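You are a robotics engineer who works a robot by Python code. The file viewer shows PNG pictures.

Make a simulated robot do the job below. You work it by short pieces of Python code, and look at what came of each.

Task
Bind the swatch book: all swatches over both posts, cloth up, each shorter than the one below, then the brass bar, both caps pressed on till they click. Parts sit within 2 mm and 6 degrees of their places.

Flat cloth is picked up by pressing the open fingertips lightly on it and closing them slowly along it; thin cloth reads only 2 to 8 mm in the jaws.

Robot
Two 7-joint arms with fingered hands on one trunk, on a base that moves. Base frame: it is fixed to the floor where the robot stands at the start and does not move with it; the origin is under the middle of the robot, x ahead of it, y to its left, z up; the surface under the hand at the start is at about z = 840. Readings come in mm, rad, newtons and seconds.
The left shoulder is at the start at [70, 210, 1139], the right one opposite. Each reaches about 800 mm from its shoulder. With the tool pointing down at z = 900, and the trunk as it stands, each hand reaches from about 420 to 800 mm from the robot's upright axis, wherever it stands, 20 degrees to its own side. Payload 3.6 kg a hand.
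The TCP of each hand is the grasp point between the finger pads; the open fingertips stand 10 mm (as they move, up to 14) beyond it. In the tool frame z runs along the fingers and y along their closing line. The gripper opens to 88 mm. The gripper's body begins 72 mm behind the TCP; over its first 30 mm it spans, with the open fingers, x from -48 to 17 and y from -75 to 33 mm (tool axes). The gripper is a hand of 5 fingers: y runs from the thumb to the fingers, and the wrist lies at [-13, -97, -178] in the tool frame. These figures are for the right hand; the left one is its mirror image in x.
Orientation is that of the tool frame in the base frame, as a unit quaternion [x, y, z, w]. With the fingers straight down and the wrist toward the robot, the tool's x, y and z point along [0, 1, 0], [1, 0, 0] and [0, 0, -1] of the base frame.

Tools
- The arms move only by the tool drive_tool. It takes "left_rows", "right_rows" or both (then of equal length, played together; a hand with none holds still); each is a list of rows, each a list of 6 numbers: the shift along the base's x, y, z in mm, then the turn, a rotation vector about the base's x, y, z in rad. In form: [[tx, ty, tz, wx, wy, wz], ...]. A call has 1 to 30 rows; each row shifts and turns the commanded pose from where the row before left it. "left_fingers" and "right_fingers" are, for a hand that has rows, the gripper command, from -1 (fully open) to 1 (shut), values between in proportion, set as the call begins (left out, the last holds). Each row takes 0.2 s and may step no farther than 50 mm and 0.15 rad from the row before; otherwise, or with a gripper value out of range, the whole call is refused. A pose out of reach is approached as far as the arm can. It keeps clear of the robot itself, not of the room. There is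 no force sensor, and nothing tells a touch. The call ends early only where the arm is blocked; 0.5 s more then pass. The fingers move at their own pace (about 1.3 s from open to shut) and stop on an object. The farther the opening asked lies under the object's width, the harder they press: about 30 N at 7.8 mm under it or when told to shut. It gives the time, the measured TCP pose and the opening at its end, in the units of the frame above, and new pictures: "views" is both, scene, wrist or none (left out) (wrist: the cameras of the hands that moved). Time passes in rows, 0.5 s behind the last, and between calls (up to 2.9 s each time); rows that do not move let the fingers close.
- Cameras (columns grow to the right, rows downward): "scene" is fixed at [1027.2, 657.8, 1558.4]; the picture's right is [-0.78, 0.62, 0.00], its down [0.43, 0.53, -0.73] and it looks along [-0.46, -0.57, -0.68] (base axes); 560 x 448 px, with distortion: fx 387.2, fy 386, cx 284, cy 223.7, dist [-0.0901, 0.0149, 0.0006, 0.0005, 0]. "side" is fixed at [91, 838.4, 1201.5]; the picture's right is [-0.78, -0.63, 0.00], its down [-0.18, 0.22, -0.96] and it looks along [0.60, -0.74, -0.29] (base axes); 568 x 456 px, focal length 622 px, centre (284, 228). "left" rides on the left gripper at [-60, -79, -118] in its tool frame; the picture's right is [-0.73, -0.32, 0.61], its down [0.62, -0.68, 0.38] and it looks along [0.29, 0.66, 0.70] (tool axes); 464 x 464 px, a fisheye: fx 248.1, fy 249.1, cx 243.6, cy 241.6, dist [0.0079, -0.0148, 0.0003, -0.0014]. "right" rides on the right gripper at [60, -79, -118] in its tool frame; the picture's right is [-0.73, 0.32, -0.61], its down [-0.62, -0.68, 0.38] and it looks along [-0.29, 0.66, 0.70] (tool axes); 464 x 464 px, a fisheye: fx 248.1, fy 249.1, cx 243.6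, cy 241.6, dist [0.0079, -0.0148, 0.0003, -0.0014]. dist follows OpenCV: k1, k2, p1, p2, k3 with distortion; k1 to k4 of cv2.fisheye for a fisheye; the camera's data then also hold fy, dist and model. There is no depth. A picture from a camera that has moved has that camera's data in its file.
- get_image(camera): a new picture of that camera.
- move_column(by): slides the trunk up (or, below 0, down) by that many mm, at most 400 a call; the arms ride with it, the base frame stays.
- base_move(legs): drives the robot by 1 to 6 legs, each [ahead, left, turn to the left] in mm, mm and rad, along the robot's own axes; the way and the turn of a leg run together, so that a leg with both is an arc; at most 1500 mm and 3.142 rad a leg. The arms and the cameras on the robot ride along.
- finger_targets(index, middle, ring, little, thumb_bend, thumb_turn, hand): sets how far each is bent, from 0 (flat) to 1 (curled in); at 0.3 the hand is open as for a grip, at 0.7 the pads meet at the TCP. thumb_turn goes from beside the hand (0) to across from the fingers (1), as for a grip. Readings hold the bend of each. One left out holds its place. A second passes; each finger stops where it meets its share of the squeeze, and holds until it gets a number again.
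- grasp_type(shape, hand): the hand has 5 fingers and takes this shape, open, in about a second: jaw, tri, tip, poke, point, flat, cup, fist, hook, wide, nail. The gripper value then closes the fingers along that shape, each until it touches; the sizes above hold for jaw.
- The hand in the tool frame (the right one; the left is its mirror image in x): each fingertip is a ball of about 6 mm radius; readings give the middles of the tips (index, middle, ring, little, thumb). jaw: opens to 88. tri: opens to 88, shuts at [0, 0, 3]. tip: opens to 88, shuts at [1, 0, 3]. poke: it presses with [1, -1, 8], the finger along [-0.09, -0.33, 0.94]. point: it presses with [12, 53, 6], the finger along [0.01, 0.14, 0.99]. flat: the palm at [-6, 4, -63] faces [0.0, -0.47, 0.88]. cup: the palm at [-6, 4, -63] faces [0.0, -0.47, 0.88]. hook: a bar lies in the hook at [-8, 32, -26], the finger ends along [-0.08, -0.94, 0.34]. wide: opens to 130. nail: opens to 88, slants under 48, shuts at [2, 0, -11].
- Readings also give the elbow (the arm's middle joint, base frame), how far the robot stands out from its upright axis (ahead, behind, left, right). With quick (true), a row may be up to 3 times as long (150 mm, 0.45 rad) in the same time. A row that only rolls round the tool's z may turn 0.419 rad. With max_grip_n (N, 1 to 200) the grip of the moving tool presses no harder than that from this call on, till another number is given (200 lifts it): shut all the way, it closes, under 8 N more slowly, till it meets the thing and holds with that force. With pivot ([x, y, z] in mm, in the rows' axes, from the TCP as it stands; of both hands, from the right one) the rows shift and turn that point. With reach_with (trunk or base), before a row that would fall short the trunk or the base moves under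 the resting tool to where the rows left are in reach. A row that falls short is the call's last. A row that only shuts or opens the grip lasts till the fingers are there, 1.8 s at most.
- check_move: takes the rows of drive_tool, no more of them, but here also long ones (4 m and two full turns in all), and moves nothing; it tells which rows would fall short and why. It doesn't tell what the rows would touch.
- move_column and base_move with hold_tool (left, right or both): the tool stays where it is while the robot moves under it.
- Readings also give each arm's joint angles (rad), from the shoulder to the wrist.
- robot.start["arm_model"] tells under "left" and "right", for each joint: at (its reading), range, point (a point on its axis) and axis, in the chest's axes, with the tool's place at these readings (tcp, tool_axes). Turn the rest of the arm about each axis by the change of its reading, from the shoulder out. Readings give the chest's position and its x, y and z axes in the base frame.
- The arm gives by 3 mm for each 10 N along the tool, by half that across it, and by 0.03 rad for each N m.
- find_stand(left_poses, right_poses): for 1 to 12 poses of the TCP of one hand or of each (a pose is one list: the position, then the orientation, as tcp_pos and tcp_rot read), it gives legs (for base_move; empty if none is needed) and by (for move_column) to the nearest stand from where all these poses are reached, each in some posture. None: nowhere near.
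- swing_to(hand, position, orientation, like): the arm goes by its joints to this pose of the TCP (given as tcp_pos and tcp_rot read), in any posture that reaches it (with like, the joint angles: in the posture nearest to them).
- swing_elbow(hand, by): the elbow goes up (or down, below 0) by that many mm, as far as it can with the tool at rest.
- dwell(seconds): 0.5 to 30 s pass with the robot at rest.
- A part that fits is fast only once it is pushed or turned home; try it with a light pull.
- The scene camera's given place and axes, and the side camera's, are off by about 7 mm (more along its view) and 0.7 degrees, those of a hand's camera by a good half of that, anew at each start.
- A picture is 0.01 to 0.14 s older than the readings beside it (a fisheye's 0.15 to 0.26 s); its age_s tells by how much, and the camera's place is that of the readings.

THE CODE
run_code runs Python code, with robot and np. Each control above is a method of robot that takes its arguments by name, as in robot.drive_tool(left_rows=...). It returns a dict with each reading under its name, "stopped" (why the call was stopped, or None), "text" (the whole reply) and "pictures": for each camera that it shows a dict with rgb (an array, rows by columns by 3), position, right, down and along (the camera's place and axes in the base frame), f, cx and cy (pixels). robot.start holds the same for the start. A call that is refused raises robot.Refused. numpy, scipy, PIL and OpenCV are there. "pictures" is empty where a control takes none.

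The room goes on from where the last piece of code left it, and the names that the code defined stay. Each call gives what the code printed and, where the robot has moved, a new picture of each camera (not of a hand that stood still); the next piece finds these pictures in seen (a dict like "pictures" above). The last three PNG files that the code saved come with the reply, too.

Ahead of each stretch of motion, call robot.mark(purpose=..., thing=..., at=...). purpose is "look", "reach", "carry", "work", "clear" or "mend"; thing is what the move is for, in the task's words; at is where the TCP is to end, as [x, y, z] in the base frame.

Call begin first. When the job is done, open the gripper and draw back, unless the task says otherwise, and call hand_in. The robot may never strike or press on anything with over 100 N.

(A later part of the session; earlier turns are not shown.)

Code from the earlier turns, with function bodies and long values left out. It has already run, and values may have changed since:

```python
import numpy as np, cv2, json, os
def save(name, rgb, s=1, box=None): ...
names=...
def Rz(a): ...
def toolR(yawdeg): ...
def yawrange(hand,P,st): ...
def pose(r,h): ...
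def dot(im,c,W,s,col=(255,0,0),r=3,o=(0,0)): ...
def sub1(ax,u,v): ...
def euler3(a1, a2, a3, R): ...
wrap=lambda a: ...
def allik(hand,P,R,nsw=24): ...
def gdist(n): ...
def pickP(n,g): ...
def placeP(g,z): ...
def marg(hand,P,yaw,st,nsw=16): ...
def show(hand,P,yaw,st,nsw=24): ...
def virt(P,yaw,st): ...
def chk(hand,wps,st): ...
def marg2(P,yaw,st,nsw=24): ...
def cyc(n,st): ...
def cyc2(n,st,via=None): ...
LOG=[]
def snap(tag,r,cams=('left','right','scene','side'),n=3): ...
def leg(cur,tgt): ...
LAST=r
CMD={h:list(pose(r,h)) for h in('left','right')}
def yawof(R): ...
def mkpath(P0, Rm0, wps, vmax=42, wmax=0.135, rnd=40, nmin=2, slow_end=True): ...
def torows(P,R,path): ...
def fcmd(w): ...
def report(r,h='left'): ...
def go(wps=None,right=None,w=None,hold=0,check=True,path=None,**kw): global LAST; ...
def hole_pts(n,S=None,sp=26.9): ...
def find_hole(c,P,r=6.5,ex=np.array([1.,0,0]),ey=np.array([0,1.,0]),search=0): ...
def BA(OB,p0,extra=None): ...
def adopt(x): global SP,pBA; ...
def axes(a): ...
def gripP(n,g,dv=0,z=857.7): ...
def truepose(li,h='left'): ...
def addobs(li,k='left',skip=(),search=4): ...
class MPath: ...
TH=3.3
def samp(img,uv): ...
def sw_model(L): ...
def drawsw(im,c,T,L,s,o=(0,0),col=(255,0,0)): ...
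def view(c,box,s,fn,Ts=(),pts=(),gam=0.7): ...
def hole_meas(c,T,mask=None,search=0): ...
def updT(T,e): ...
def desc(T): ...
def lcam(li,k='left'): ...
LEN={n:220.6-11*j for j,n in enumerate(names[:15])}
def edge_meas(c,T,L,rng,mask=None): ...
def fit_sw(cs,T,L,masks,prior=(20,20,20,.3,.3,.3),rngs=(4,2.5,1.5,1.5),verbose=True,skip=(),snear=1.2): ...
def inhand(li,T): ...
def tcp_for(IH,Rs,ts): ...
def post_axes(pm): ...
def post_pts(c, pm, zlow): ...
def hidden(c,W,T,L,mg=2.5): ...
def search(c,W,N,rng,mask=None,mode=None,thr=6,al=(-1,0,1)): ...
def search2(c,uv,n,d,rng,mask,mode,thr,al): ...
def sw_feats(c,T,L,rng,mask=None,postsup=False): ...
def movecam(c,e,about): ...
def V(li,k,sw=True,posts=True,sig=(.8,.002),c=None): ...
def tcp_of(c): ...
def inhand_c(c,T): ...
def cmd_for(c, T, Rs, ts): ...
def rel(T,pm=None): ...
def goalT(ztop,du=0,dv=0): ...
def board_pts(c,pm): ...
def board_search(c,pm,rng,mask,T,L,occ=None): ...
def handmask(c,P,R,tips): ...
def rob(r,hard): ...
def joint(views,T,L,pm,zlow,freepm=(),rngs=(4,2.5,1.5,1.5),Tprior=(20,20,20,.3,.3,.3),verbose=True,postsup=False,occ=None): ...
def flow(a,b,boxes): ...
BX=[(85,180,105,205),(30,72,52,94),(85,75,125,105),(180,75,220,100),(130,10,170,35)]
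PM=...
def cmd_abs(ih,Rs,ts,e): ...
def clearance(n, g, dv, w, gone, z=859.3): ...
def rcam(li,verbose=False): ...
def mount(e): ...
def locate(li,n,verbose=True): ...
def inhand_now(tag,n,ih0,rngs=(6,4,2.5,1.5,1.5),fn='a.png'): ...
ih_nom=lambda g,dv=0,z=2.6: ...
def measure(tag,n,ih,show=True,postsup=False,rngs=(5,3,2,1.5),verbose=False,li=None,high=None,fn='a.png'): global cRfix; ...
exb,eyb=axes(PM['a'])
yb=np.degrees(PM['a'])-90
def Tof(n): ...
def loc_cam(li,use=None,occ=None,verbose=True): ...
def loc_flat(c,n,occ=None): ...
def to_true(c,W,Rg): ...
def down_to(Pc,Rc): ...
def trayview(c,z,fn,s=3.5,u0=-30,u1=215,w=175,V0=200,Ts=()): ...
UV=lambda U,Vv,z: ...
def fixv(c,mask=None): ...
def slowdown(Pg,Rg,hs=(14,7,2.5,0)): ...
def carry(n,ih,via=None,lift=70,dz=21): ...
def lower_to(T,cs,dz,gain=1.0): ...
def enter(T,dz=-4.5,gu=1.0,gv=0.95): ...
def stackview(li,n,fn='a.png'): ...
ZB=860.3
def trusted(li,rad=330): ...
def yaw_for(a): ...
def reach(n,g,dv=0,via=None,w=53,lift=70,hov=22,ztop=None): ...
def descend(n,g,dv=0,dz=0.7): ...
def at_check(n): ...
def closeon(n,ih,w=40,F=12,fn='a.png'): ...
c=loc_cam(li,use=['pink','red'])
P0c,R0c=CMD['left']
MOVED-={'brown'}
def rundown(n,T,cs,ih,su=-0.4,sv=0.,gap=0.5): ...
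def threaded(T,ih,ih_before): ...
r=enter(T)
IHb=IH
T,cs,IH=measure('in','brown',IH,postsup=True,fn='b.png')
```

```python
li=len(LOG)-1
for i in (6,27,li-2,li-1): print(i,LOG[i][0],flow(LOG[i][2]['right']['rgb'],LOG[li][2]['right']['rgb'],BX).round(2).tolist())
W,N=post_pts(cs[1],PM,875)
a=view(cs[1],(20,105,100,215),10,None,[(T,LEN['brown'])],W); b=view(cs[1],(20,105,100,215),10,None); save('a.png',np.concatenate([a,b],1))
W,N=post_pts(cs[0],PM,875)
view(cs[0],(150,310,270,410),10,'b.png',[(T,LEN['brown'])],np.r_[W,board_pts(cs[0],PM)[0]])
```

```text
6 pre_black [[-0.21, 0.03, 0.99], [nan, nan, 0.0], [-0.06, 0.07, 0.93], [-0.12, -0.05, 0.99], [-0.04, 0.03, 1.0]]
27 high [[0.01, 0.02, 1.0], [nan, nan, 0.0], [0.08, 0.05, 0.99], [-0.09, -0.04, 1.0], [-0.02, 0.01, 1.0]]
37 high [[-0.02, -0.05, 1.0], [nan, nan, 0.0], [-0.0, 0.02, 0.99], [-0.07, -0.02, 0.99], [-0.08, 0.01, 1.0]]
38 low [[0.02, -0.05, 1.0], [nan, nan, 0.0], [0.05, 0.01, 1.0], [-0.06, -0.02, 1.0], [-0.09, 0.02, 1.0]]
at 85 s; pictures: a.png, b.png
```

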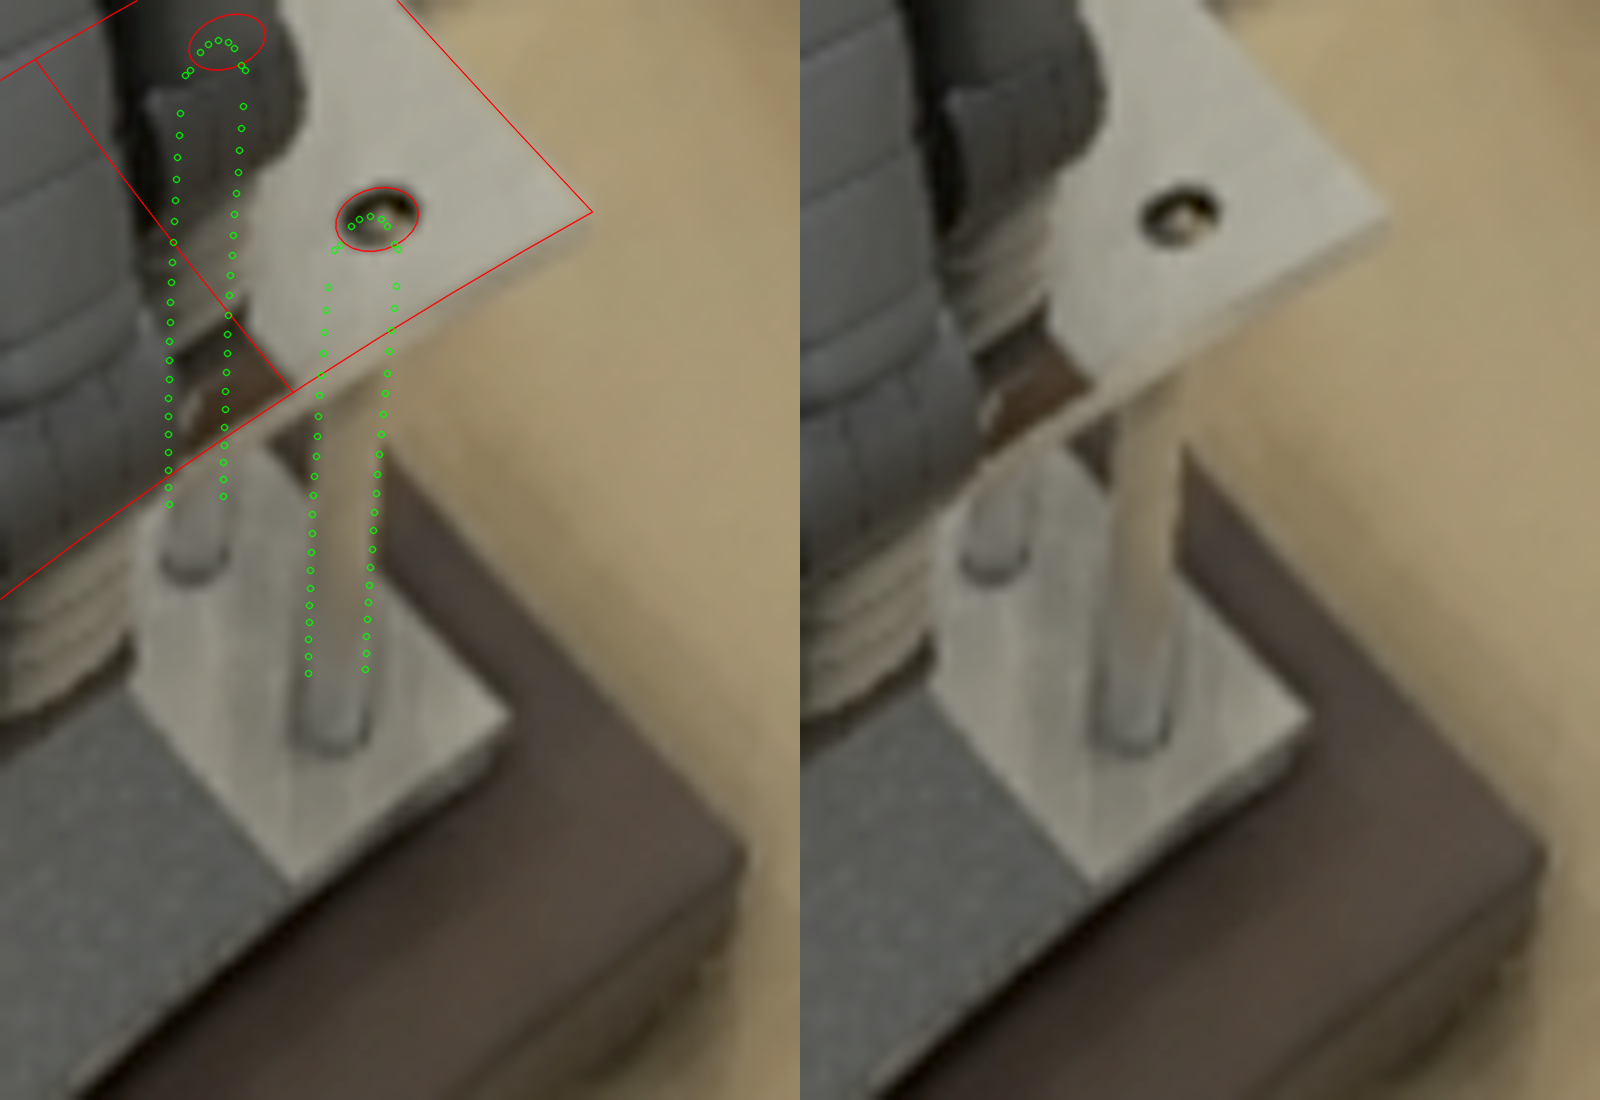

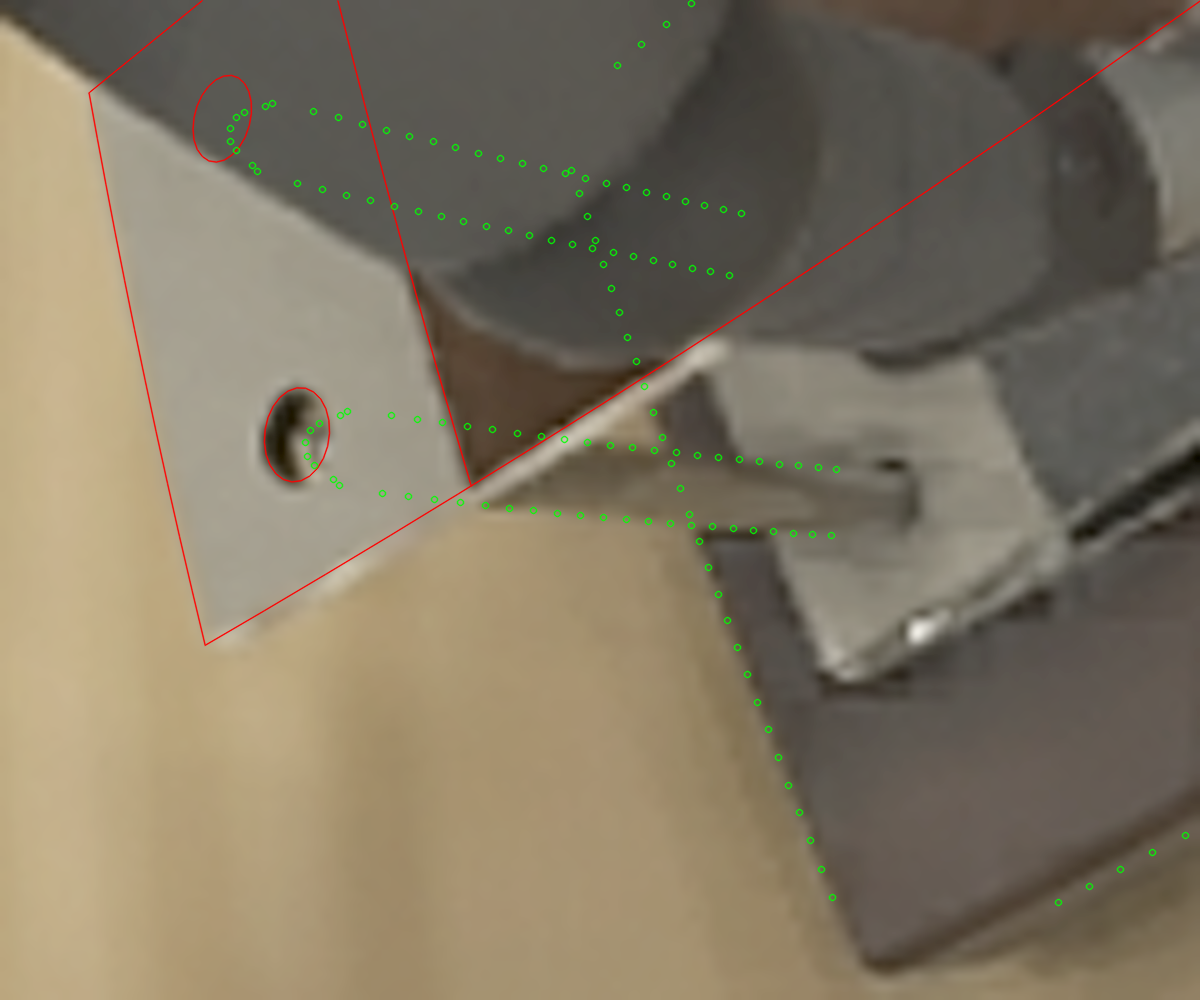

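```python
P0c,R0c=CMD['left']; s=1.6*eyb-0.9*exb
r=go(path=[(P0c+s*.6,R0c),(P0c+s,R0c)])
T,cs,IH=measure('in2','brown',IH,postsup=True); print(r['left_fingertips'])
```

```text
t=85.9 left pos [ 658.9 -234.2  927.6] cmd [ 657.17 -230.57  929.15] yaw -83.47/-83.50 zaxis [ 0.008 -0.03 ] w 41.9 stopped None
in2 rel [du dv dz yaw pitch roll] [-0.56  0.64 -4.86 -0.87  1.05 -0.65] | track [ 1.85 -0.86 -1.3  -0.19  3.08  3.22] | inhand [67.78 -2.9  -0.62] [-2.95 -1.   -0.93]
[[-4.4, 27.5, 3.2], [8.7, 27.7, 3.4], [23.3, 26.8, -0.4], [35.3, 23.7, -9.8], [0.1, -28.4, 2.0]]
at 86 s; pictures: scene, side, a.png
```

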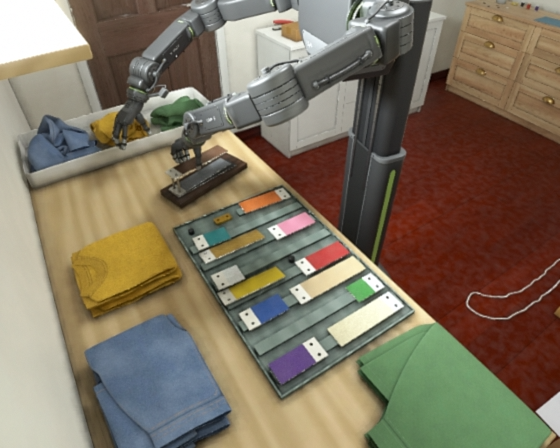

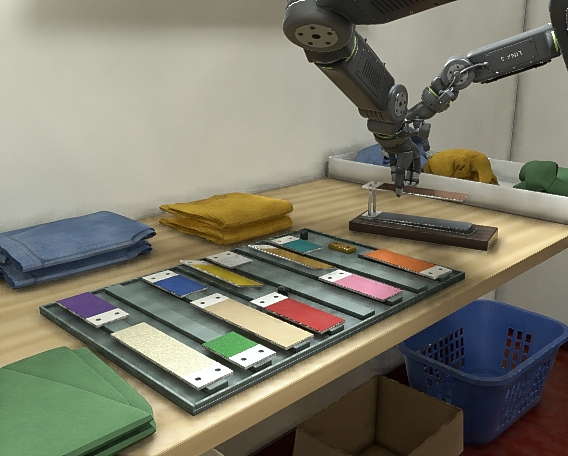

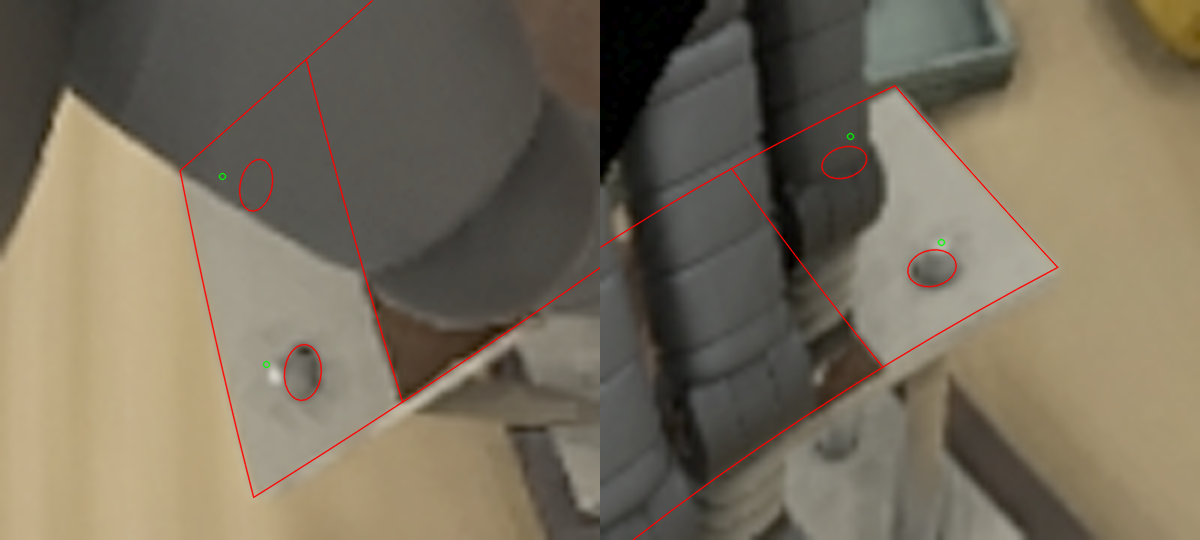

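```python
r=rundown('brown',T,cs,IH,su=0,sv=0.2,gap=-0.8)
T,cs,IH=measure('down','brown',IH,postsup=True); print(r['left_fingertips'])
stackview(len(LOG)-1,'brown','b.png')
```

```text
down by 52.2
t=87.8 left pos [ 658.1 -233.8  878.9] cmd [ 657.19 -230.69  876.98] yaw -83.47/-83.50 zaxis [ 0.008 -0.03 ] w 31.3 stopped None
down rel [du dv dz yaw pitch roll] [ -4.38   3.45 -56.32   1.05  -1.15   0.91] | track [ 0.88 -2.69  1.62 -0.34  2.82  2.25] | inhand [64.93 -7.4   1.48] [-4.98  1.16 -2.5 ]
[[-4.6, 21.3, 3.1], [8.8, 22.4, 2.8], [22.7, 24.7, 0.4], [35.6, 24.6, -11.0], [0.6, -20.9, 3.1]]
at 88 s; pictures: scene, left, side, a.png, b.png
```

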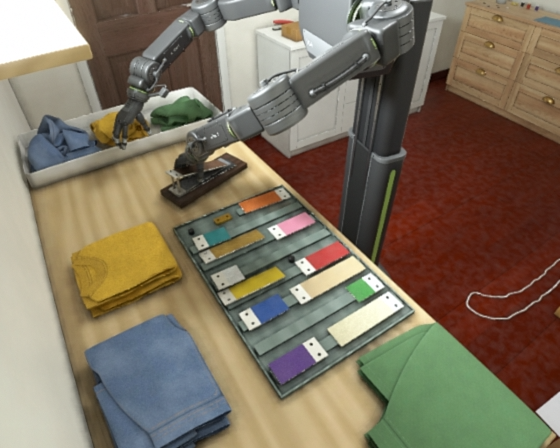

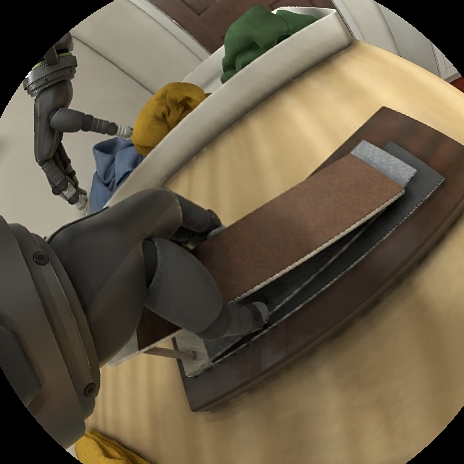

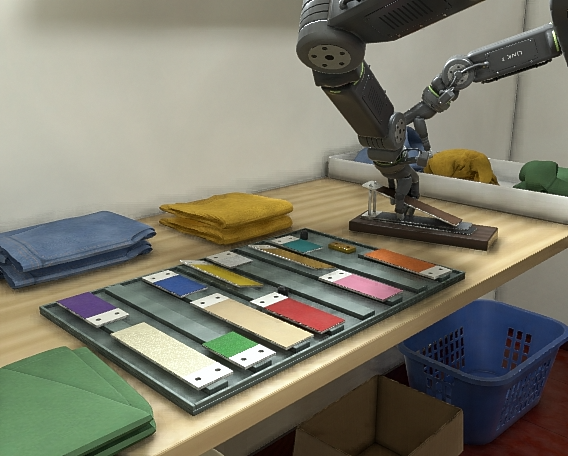

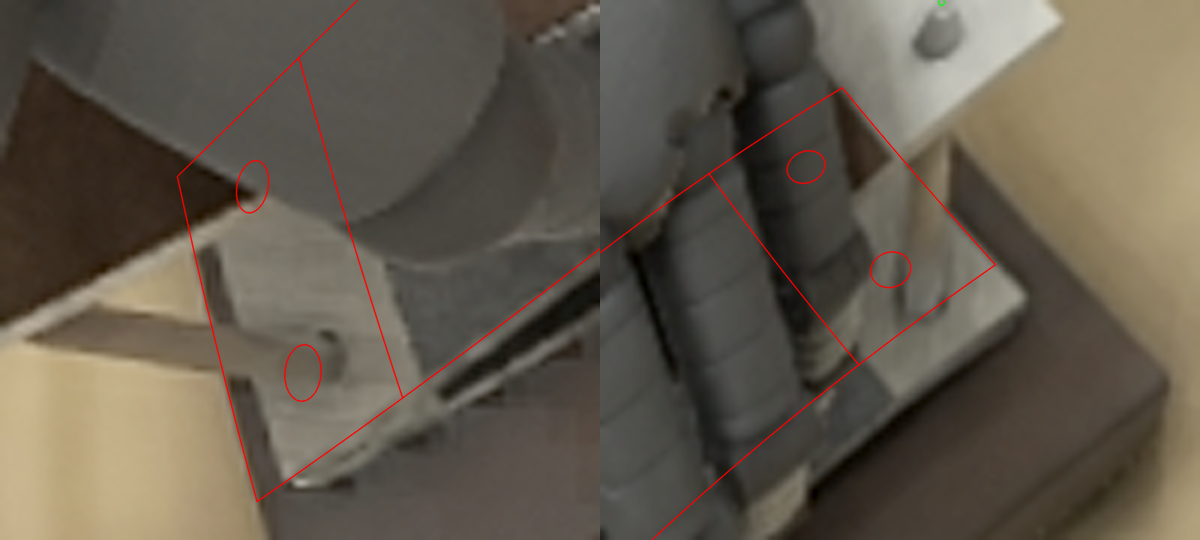

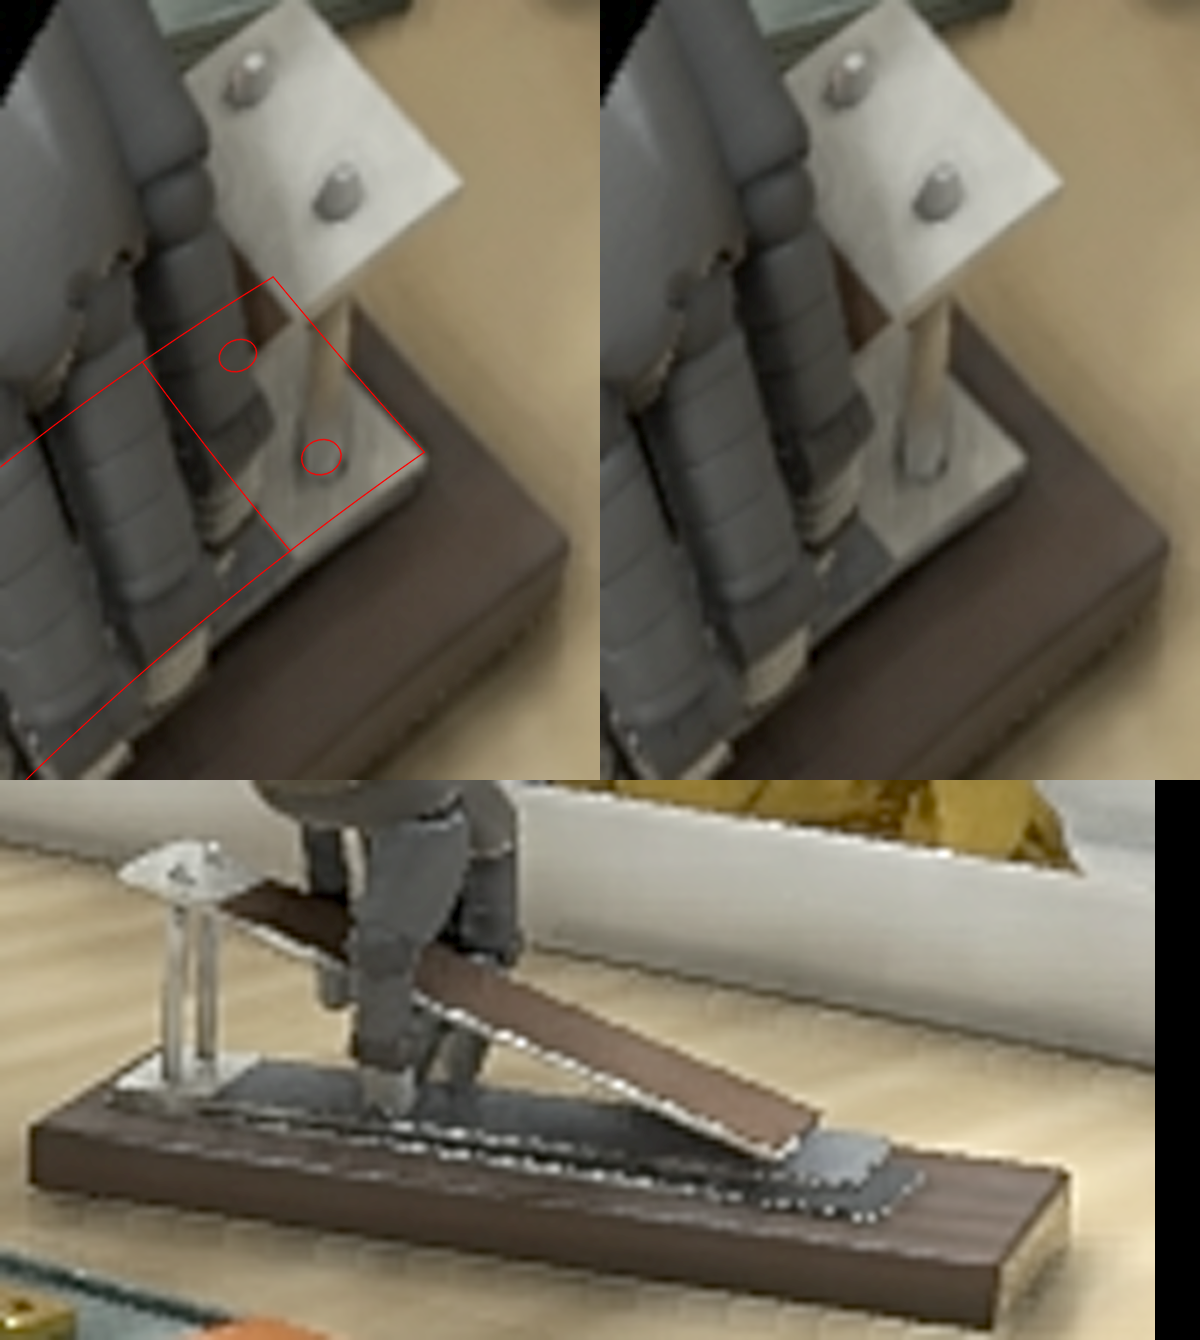

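```python
robot.mark(purpose='mend',thing='brown swatch, stuck high on the posts',at=[658,-233,930])
P0c,R0c=CMD['left']
r=go([],w=72,hold=1,check=False)
snap('open_brown',r); stackview(len(LOG)-1,'brown'); print(r['left_fingertips'])
```

```text
t=88.9 left pos [ 658.3 -233.4  876.7] cmd [ 657.19 -230.69  876.98] yaw -83.47/-83.50 zaxis [ 0.008 -0.03 ] w 71.8 stopped None
[[-4.9, 42.5, 3.2], [9.1, 42.0, 3.0], [23.3, 42.2, 0.2], [35.0, 43.2, -12.1], [-0.6, -42.5, 2.6]]
at 89 s; pictures: scene, left, side, a.png
```

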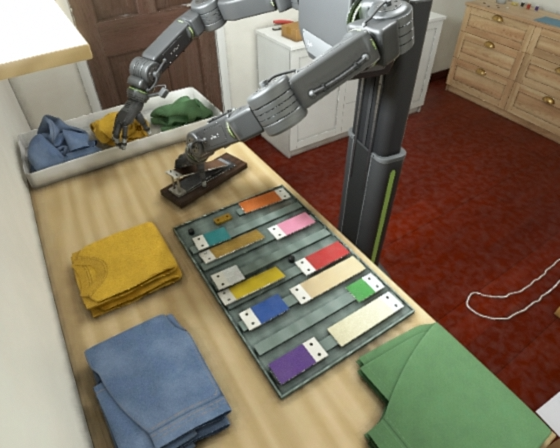

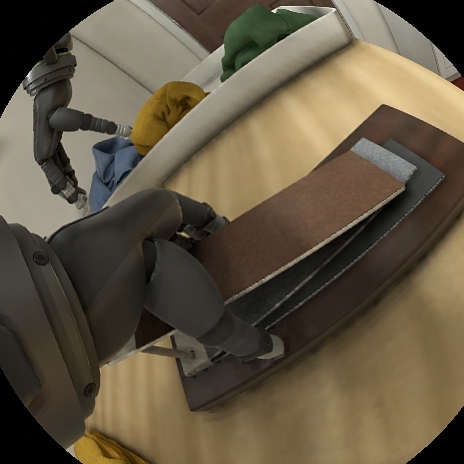

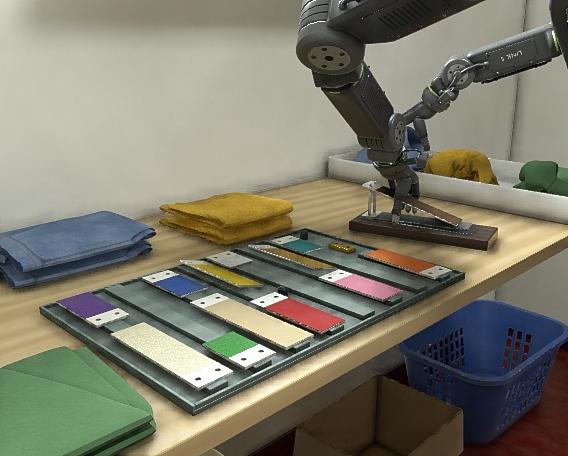

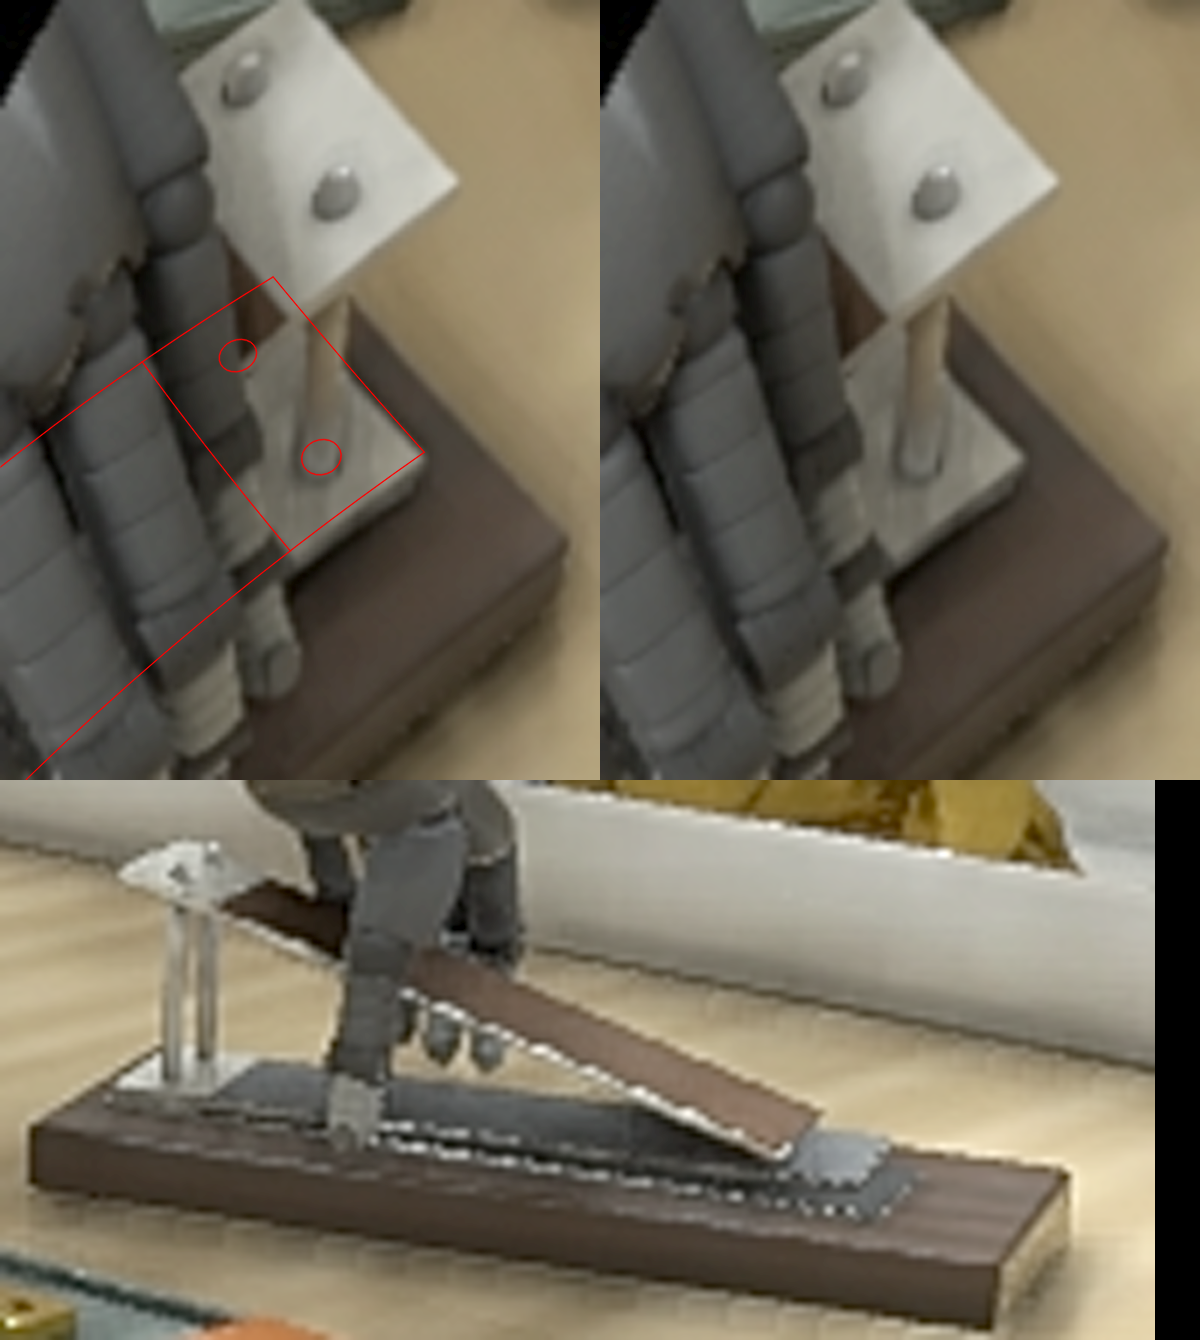

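```python
P0c,R0c=CMD['left']; e=np.array([1.2,-1.5,0.5]); Rb=toolR(yb)
O=np.array([PM['x'],PM['y'],0]); Wp=O-63*exb+6*eyb-e
r=go([(P0c+[0,0,40],R0c),(np.r_[Wp[:2],934],Rb)],vmax=22,rnd=10,check=True)
zs=[934]*5+[928,922,916,910,904]
r=go(path=[(np.r_[Wp[:2],z],Rb) for z in zs],w=7); print(r['left_fingertips'])
snap('press_brown',r); stackview(len(LOG)-1,'brown')
```

```text
t=90.6 left pos [ 662.2 -227.3  934.3] cmd [ 662.42 -225.29  934.  ] yaw -79.33/-79.46 zaxis [-0.002 -0.   ] w 71.5 stopped None
t=94.5 left pos [ 662.2 -230.9  919.7] cmd [ 662.42 -225.29  904.  ] yaw -79.45/-79.46 zaxis [ 0.021 -0.01 ] w 6.3 stopped None
[[-4.7, 9.1, 4.1], [9.2, 6.1, 2.0], [23.2, 7.2, -2.1], [35.6, 11.7, -10.3], [0.2, -10.3, 3.5]]
at 94 s; pictures: scene, left, side, a.png
```

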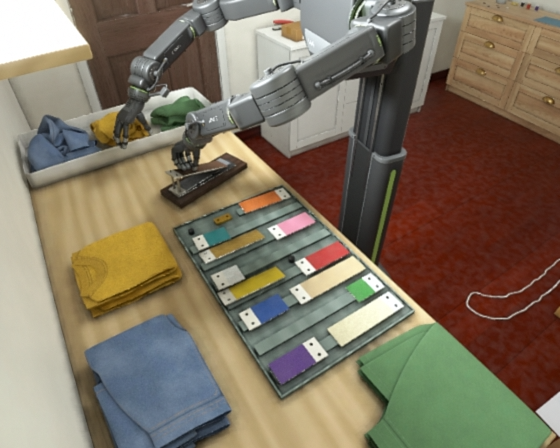

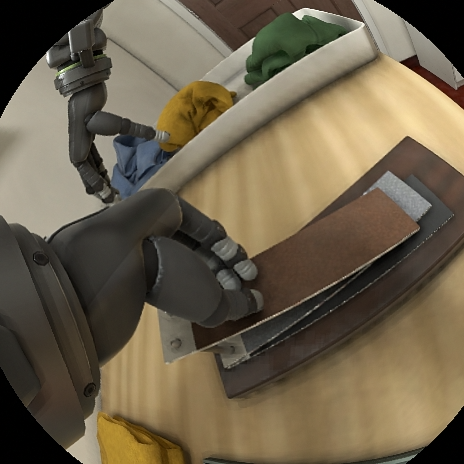

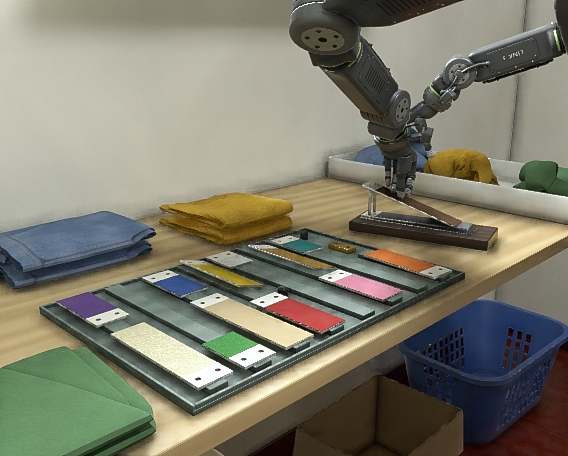

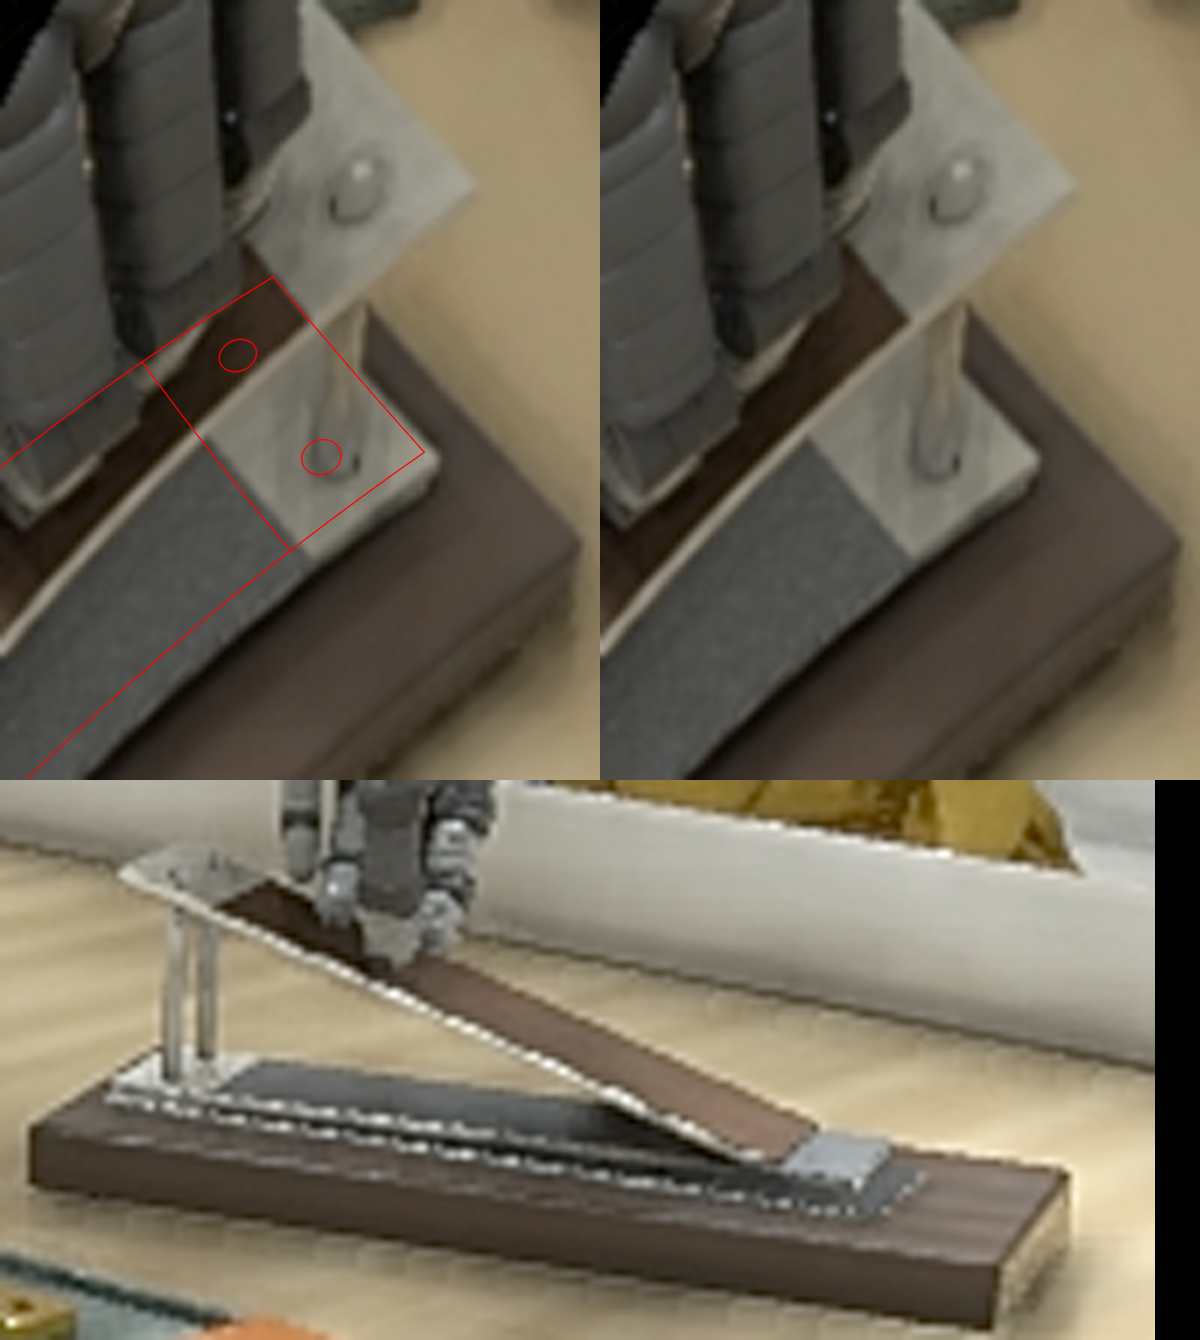

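```python
r=go(path=[(np.r_[Wp[:2],z],Rb) for z in (910,916,922,929,936)])
snap('unpress_brown',r); stackview(len(LOG)-1,'brown'); view(lcam(len(LOG)-1),(100,110,464,430),3.5,'c.png')
```

```text
t=96.2 left pos [ 663.7 -225.8  933.6] cmd [ 662.42 -225.29  936.  ] yaw -79.33/-79.46 zaxis [-0.002 -0.002] w 7.9 stopped None
at 96 s; pictures: scene, left, side, a.png, c.png
```

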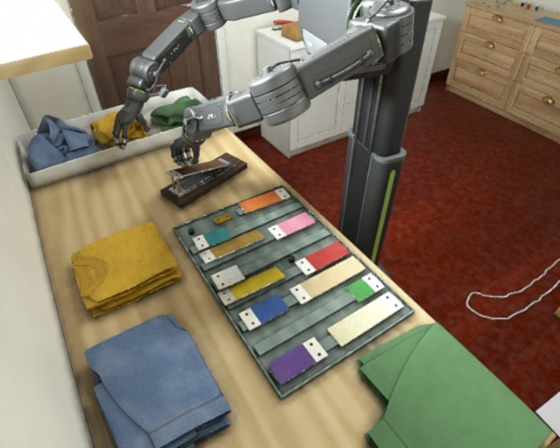

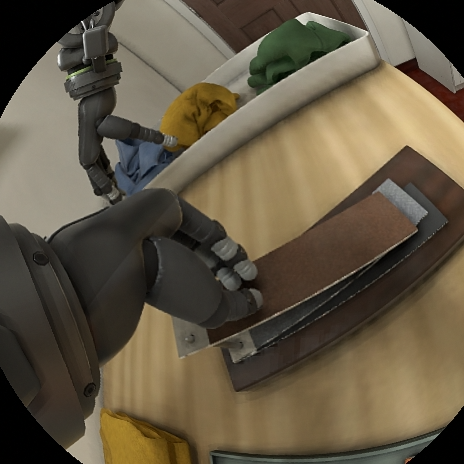

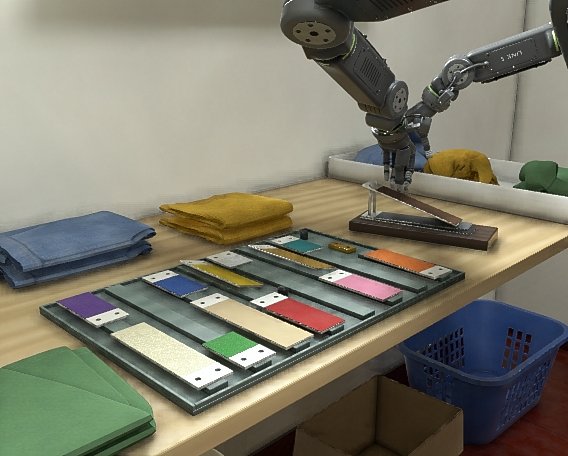

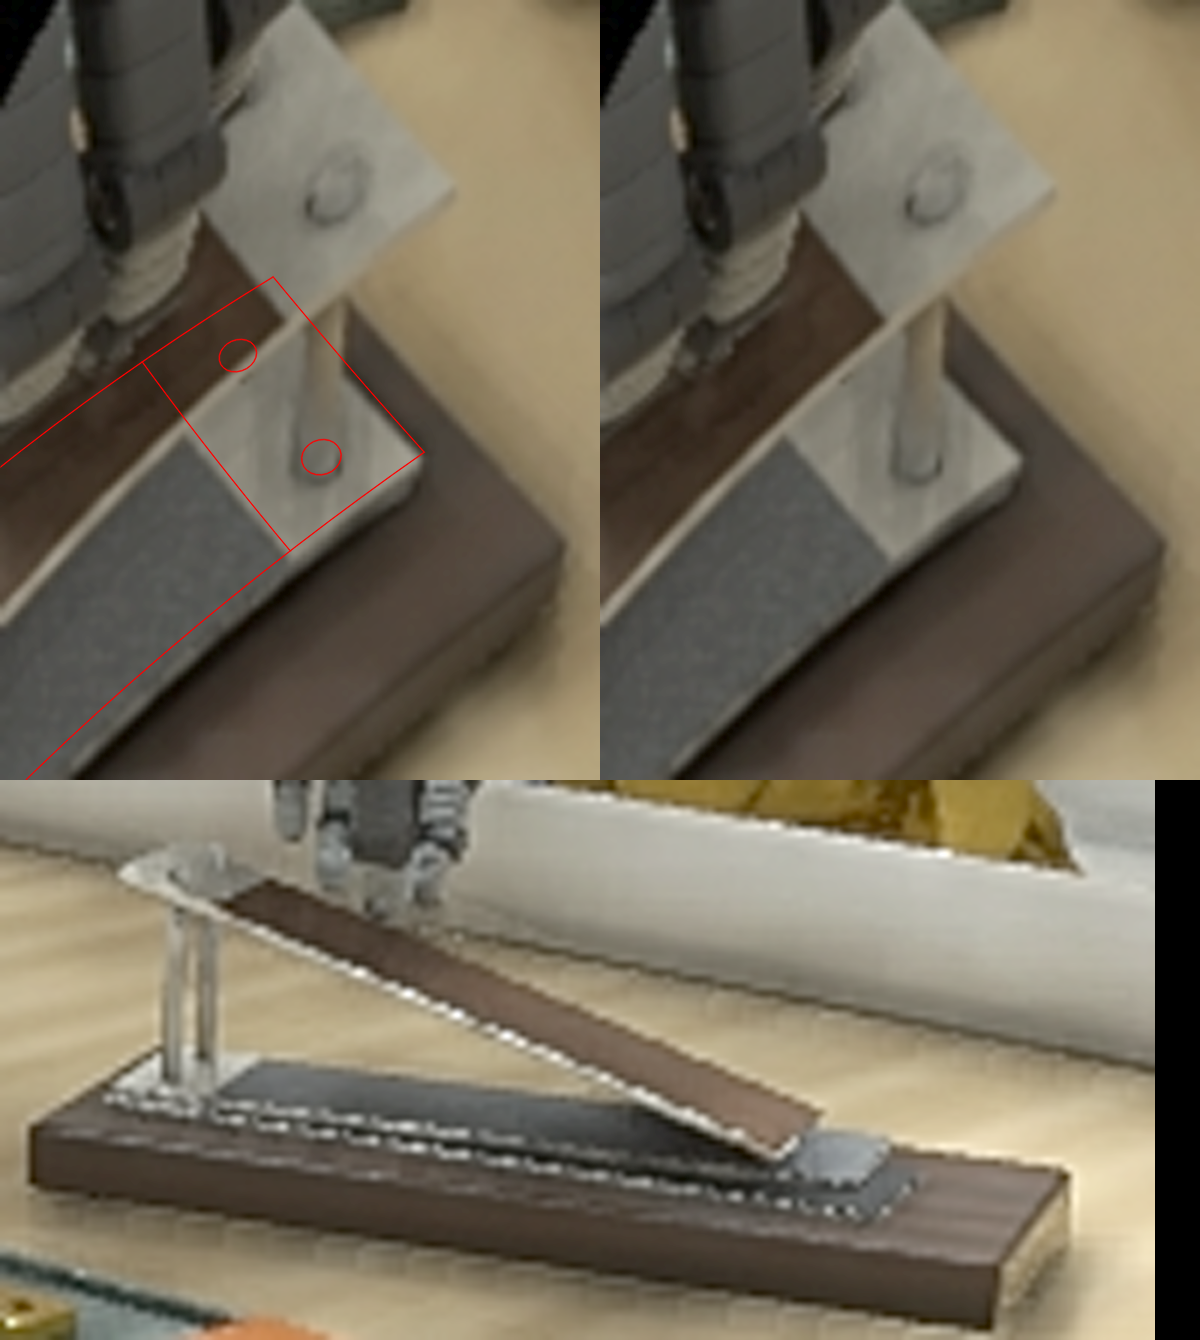

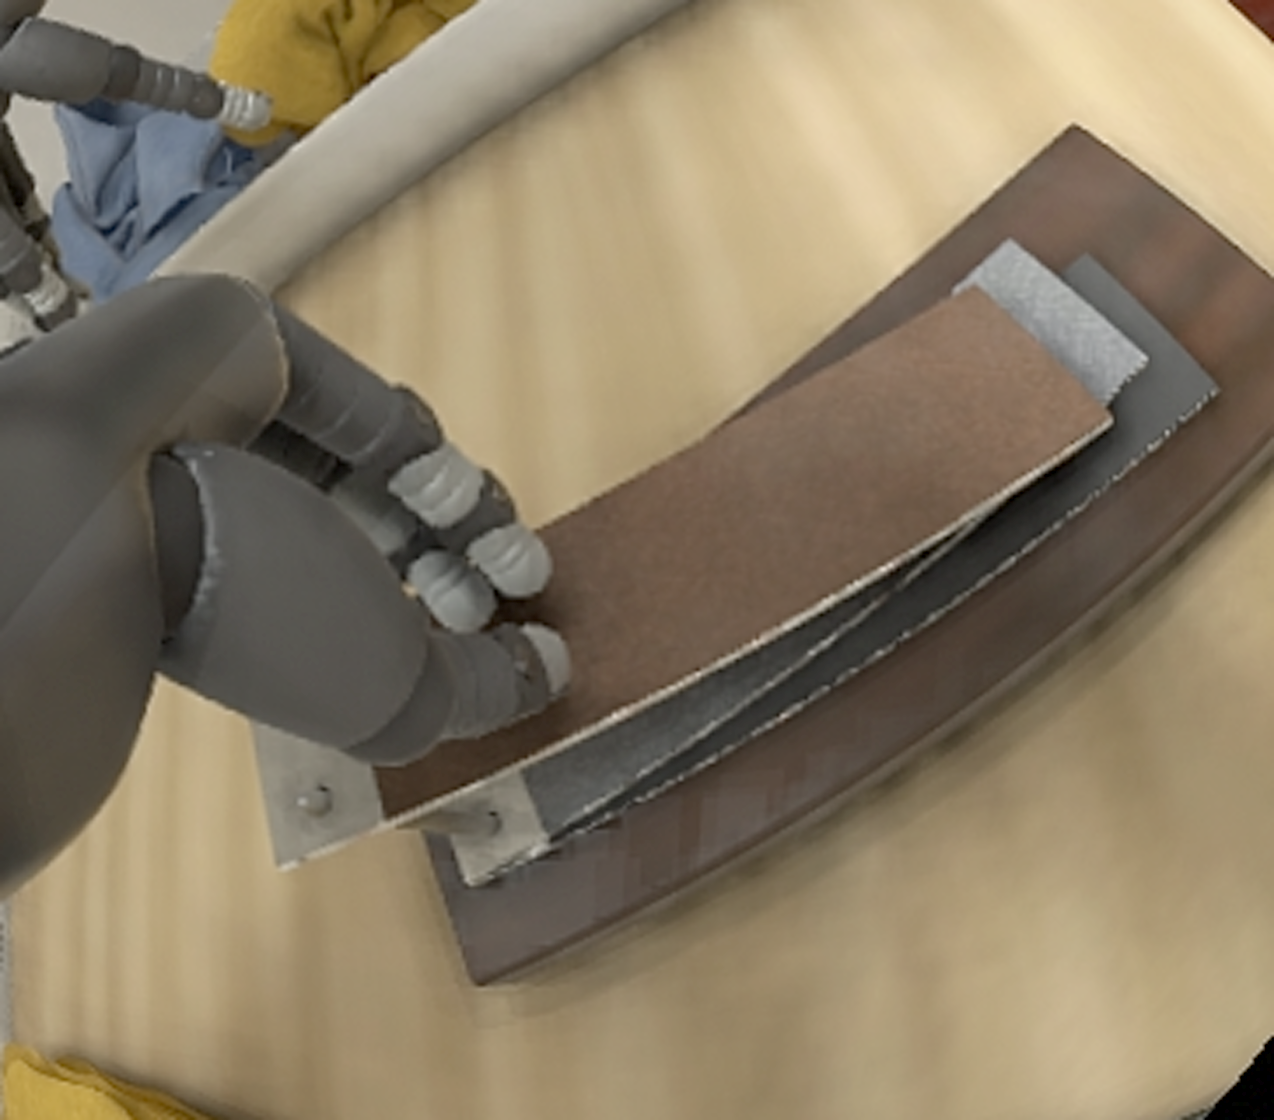

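```python
d=snap('jam',LAST,('left','right','scene','side'))
li=len(LOG)-1
def up(c,s=2,g=.7): return view(c,(0,0,c.rgb.shape[1],c.rgb.shape[0]),s,None,gam=g)
save('a.png',np.concatenate([up(lcam(li)),up(rcam(li))],1))
save('b.png',up(lcam(li,'scene'),2.5)); save('c.png',up(lcam(li,'side'),2.5))
print([t for t,_,_ in LOG][-12:])
print({k:v for k,v in LAST.items() if k not in('pictures','arm_model','text')})
```

```text
['grip_brown', 'at_brown2', 'grip_brown', 'high', 'low', 'in', 'in2', 'down', 'open_brown', 'press_brown', 'unpress_brown', 'jam']
{'stopped': None, 't': 96.2, 'left_tcp_pos': [663.7, -225.8, 933.6], 'left_tcp_rot': [0.996, 0.093, -0.001, 0.001], 'left_gripper_width': 7.9, 'left_shape': 'jaw', 'left_bend': [0.67, 0.66, 0.65, 0.67, 0.65, 1.0], 'left_fingertips': [[-4.7, 9.1, 4.1], [9.5, 10.6, 3.7], [23.1, 10.5, 1.6], [35.6, 11.7, -10.3], [-0.7, -9.5, 2.1]], 'left_joint angles': [1.389, 0.354, -1.988, 1.518, 1.229, -0.449, 0.258], 'left_elbow': [609.2, 128.0, 1252.8], 'right_tcp_pos': [752.6, -405.4, 964.7], 'right_tcp_rot': [0.609, 0.794, 0.0, 0.0], 'right_gripper_width': 87.6, 'right_shape': 'jaw', 'right_bend': [0.3, 0.3, 0.3, 0.3, 0.3, 0.97], 'right_fingertips': [[4.8, 48.6, 2.2], [-8.6, 50.4, 3.8], [-23.4, 50.1, 0.4], [-36.0, 48.1, -15.9], [0.1, -50.2, 0.9]], 'right_joint angles': [1.306, 0.67, -1.705, 1.257, -1.789, 0.579, -2.981], 'right_elbow': [394.2, -509.6, 1247.0], "left joints allow a turn about the tool's z of": [0.0, 0.0], 'trunk travel left (down, up)': [-855.0, 85.0], 'robot x, y, heading': [185.1, -56.9, -0.263], 'stands out': [707.0, 267.0, 365.0, 448.0], 'chest position': [189.6, -62.0, 1317.8], 'chest axes': [[0.9647, -0.2634, -0.0033], [0.2634, 0.9647, 0.0006], [0.003, -0.0015, 1.0]]}
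at 96 s; pictures: a.png, b.png, c.png
```

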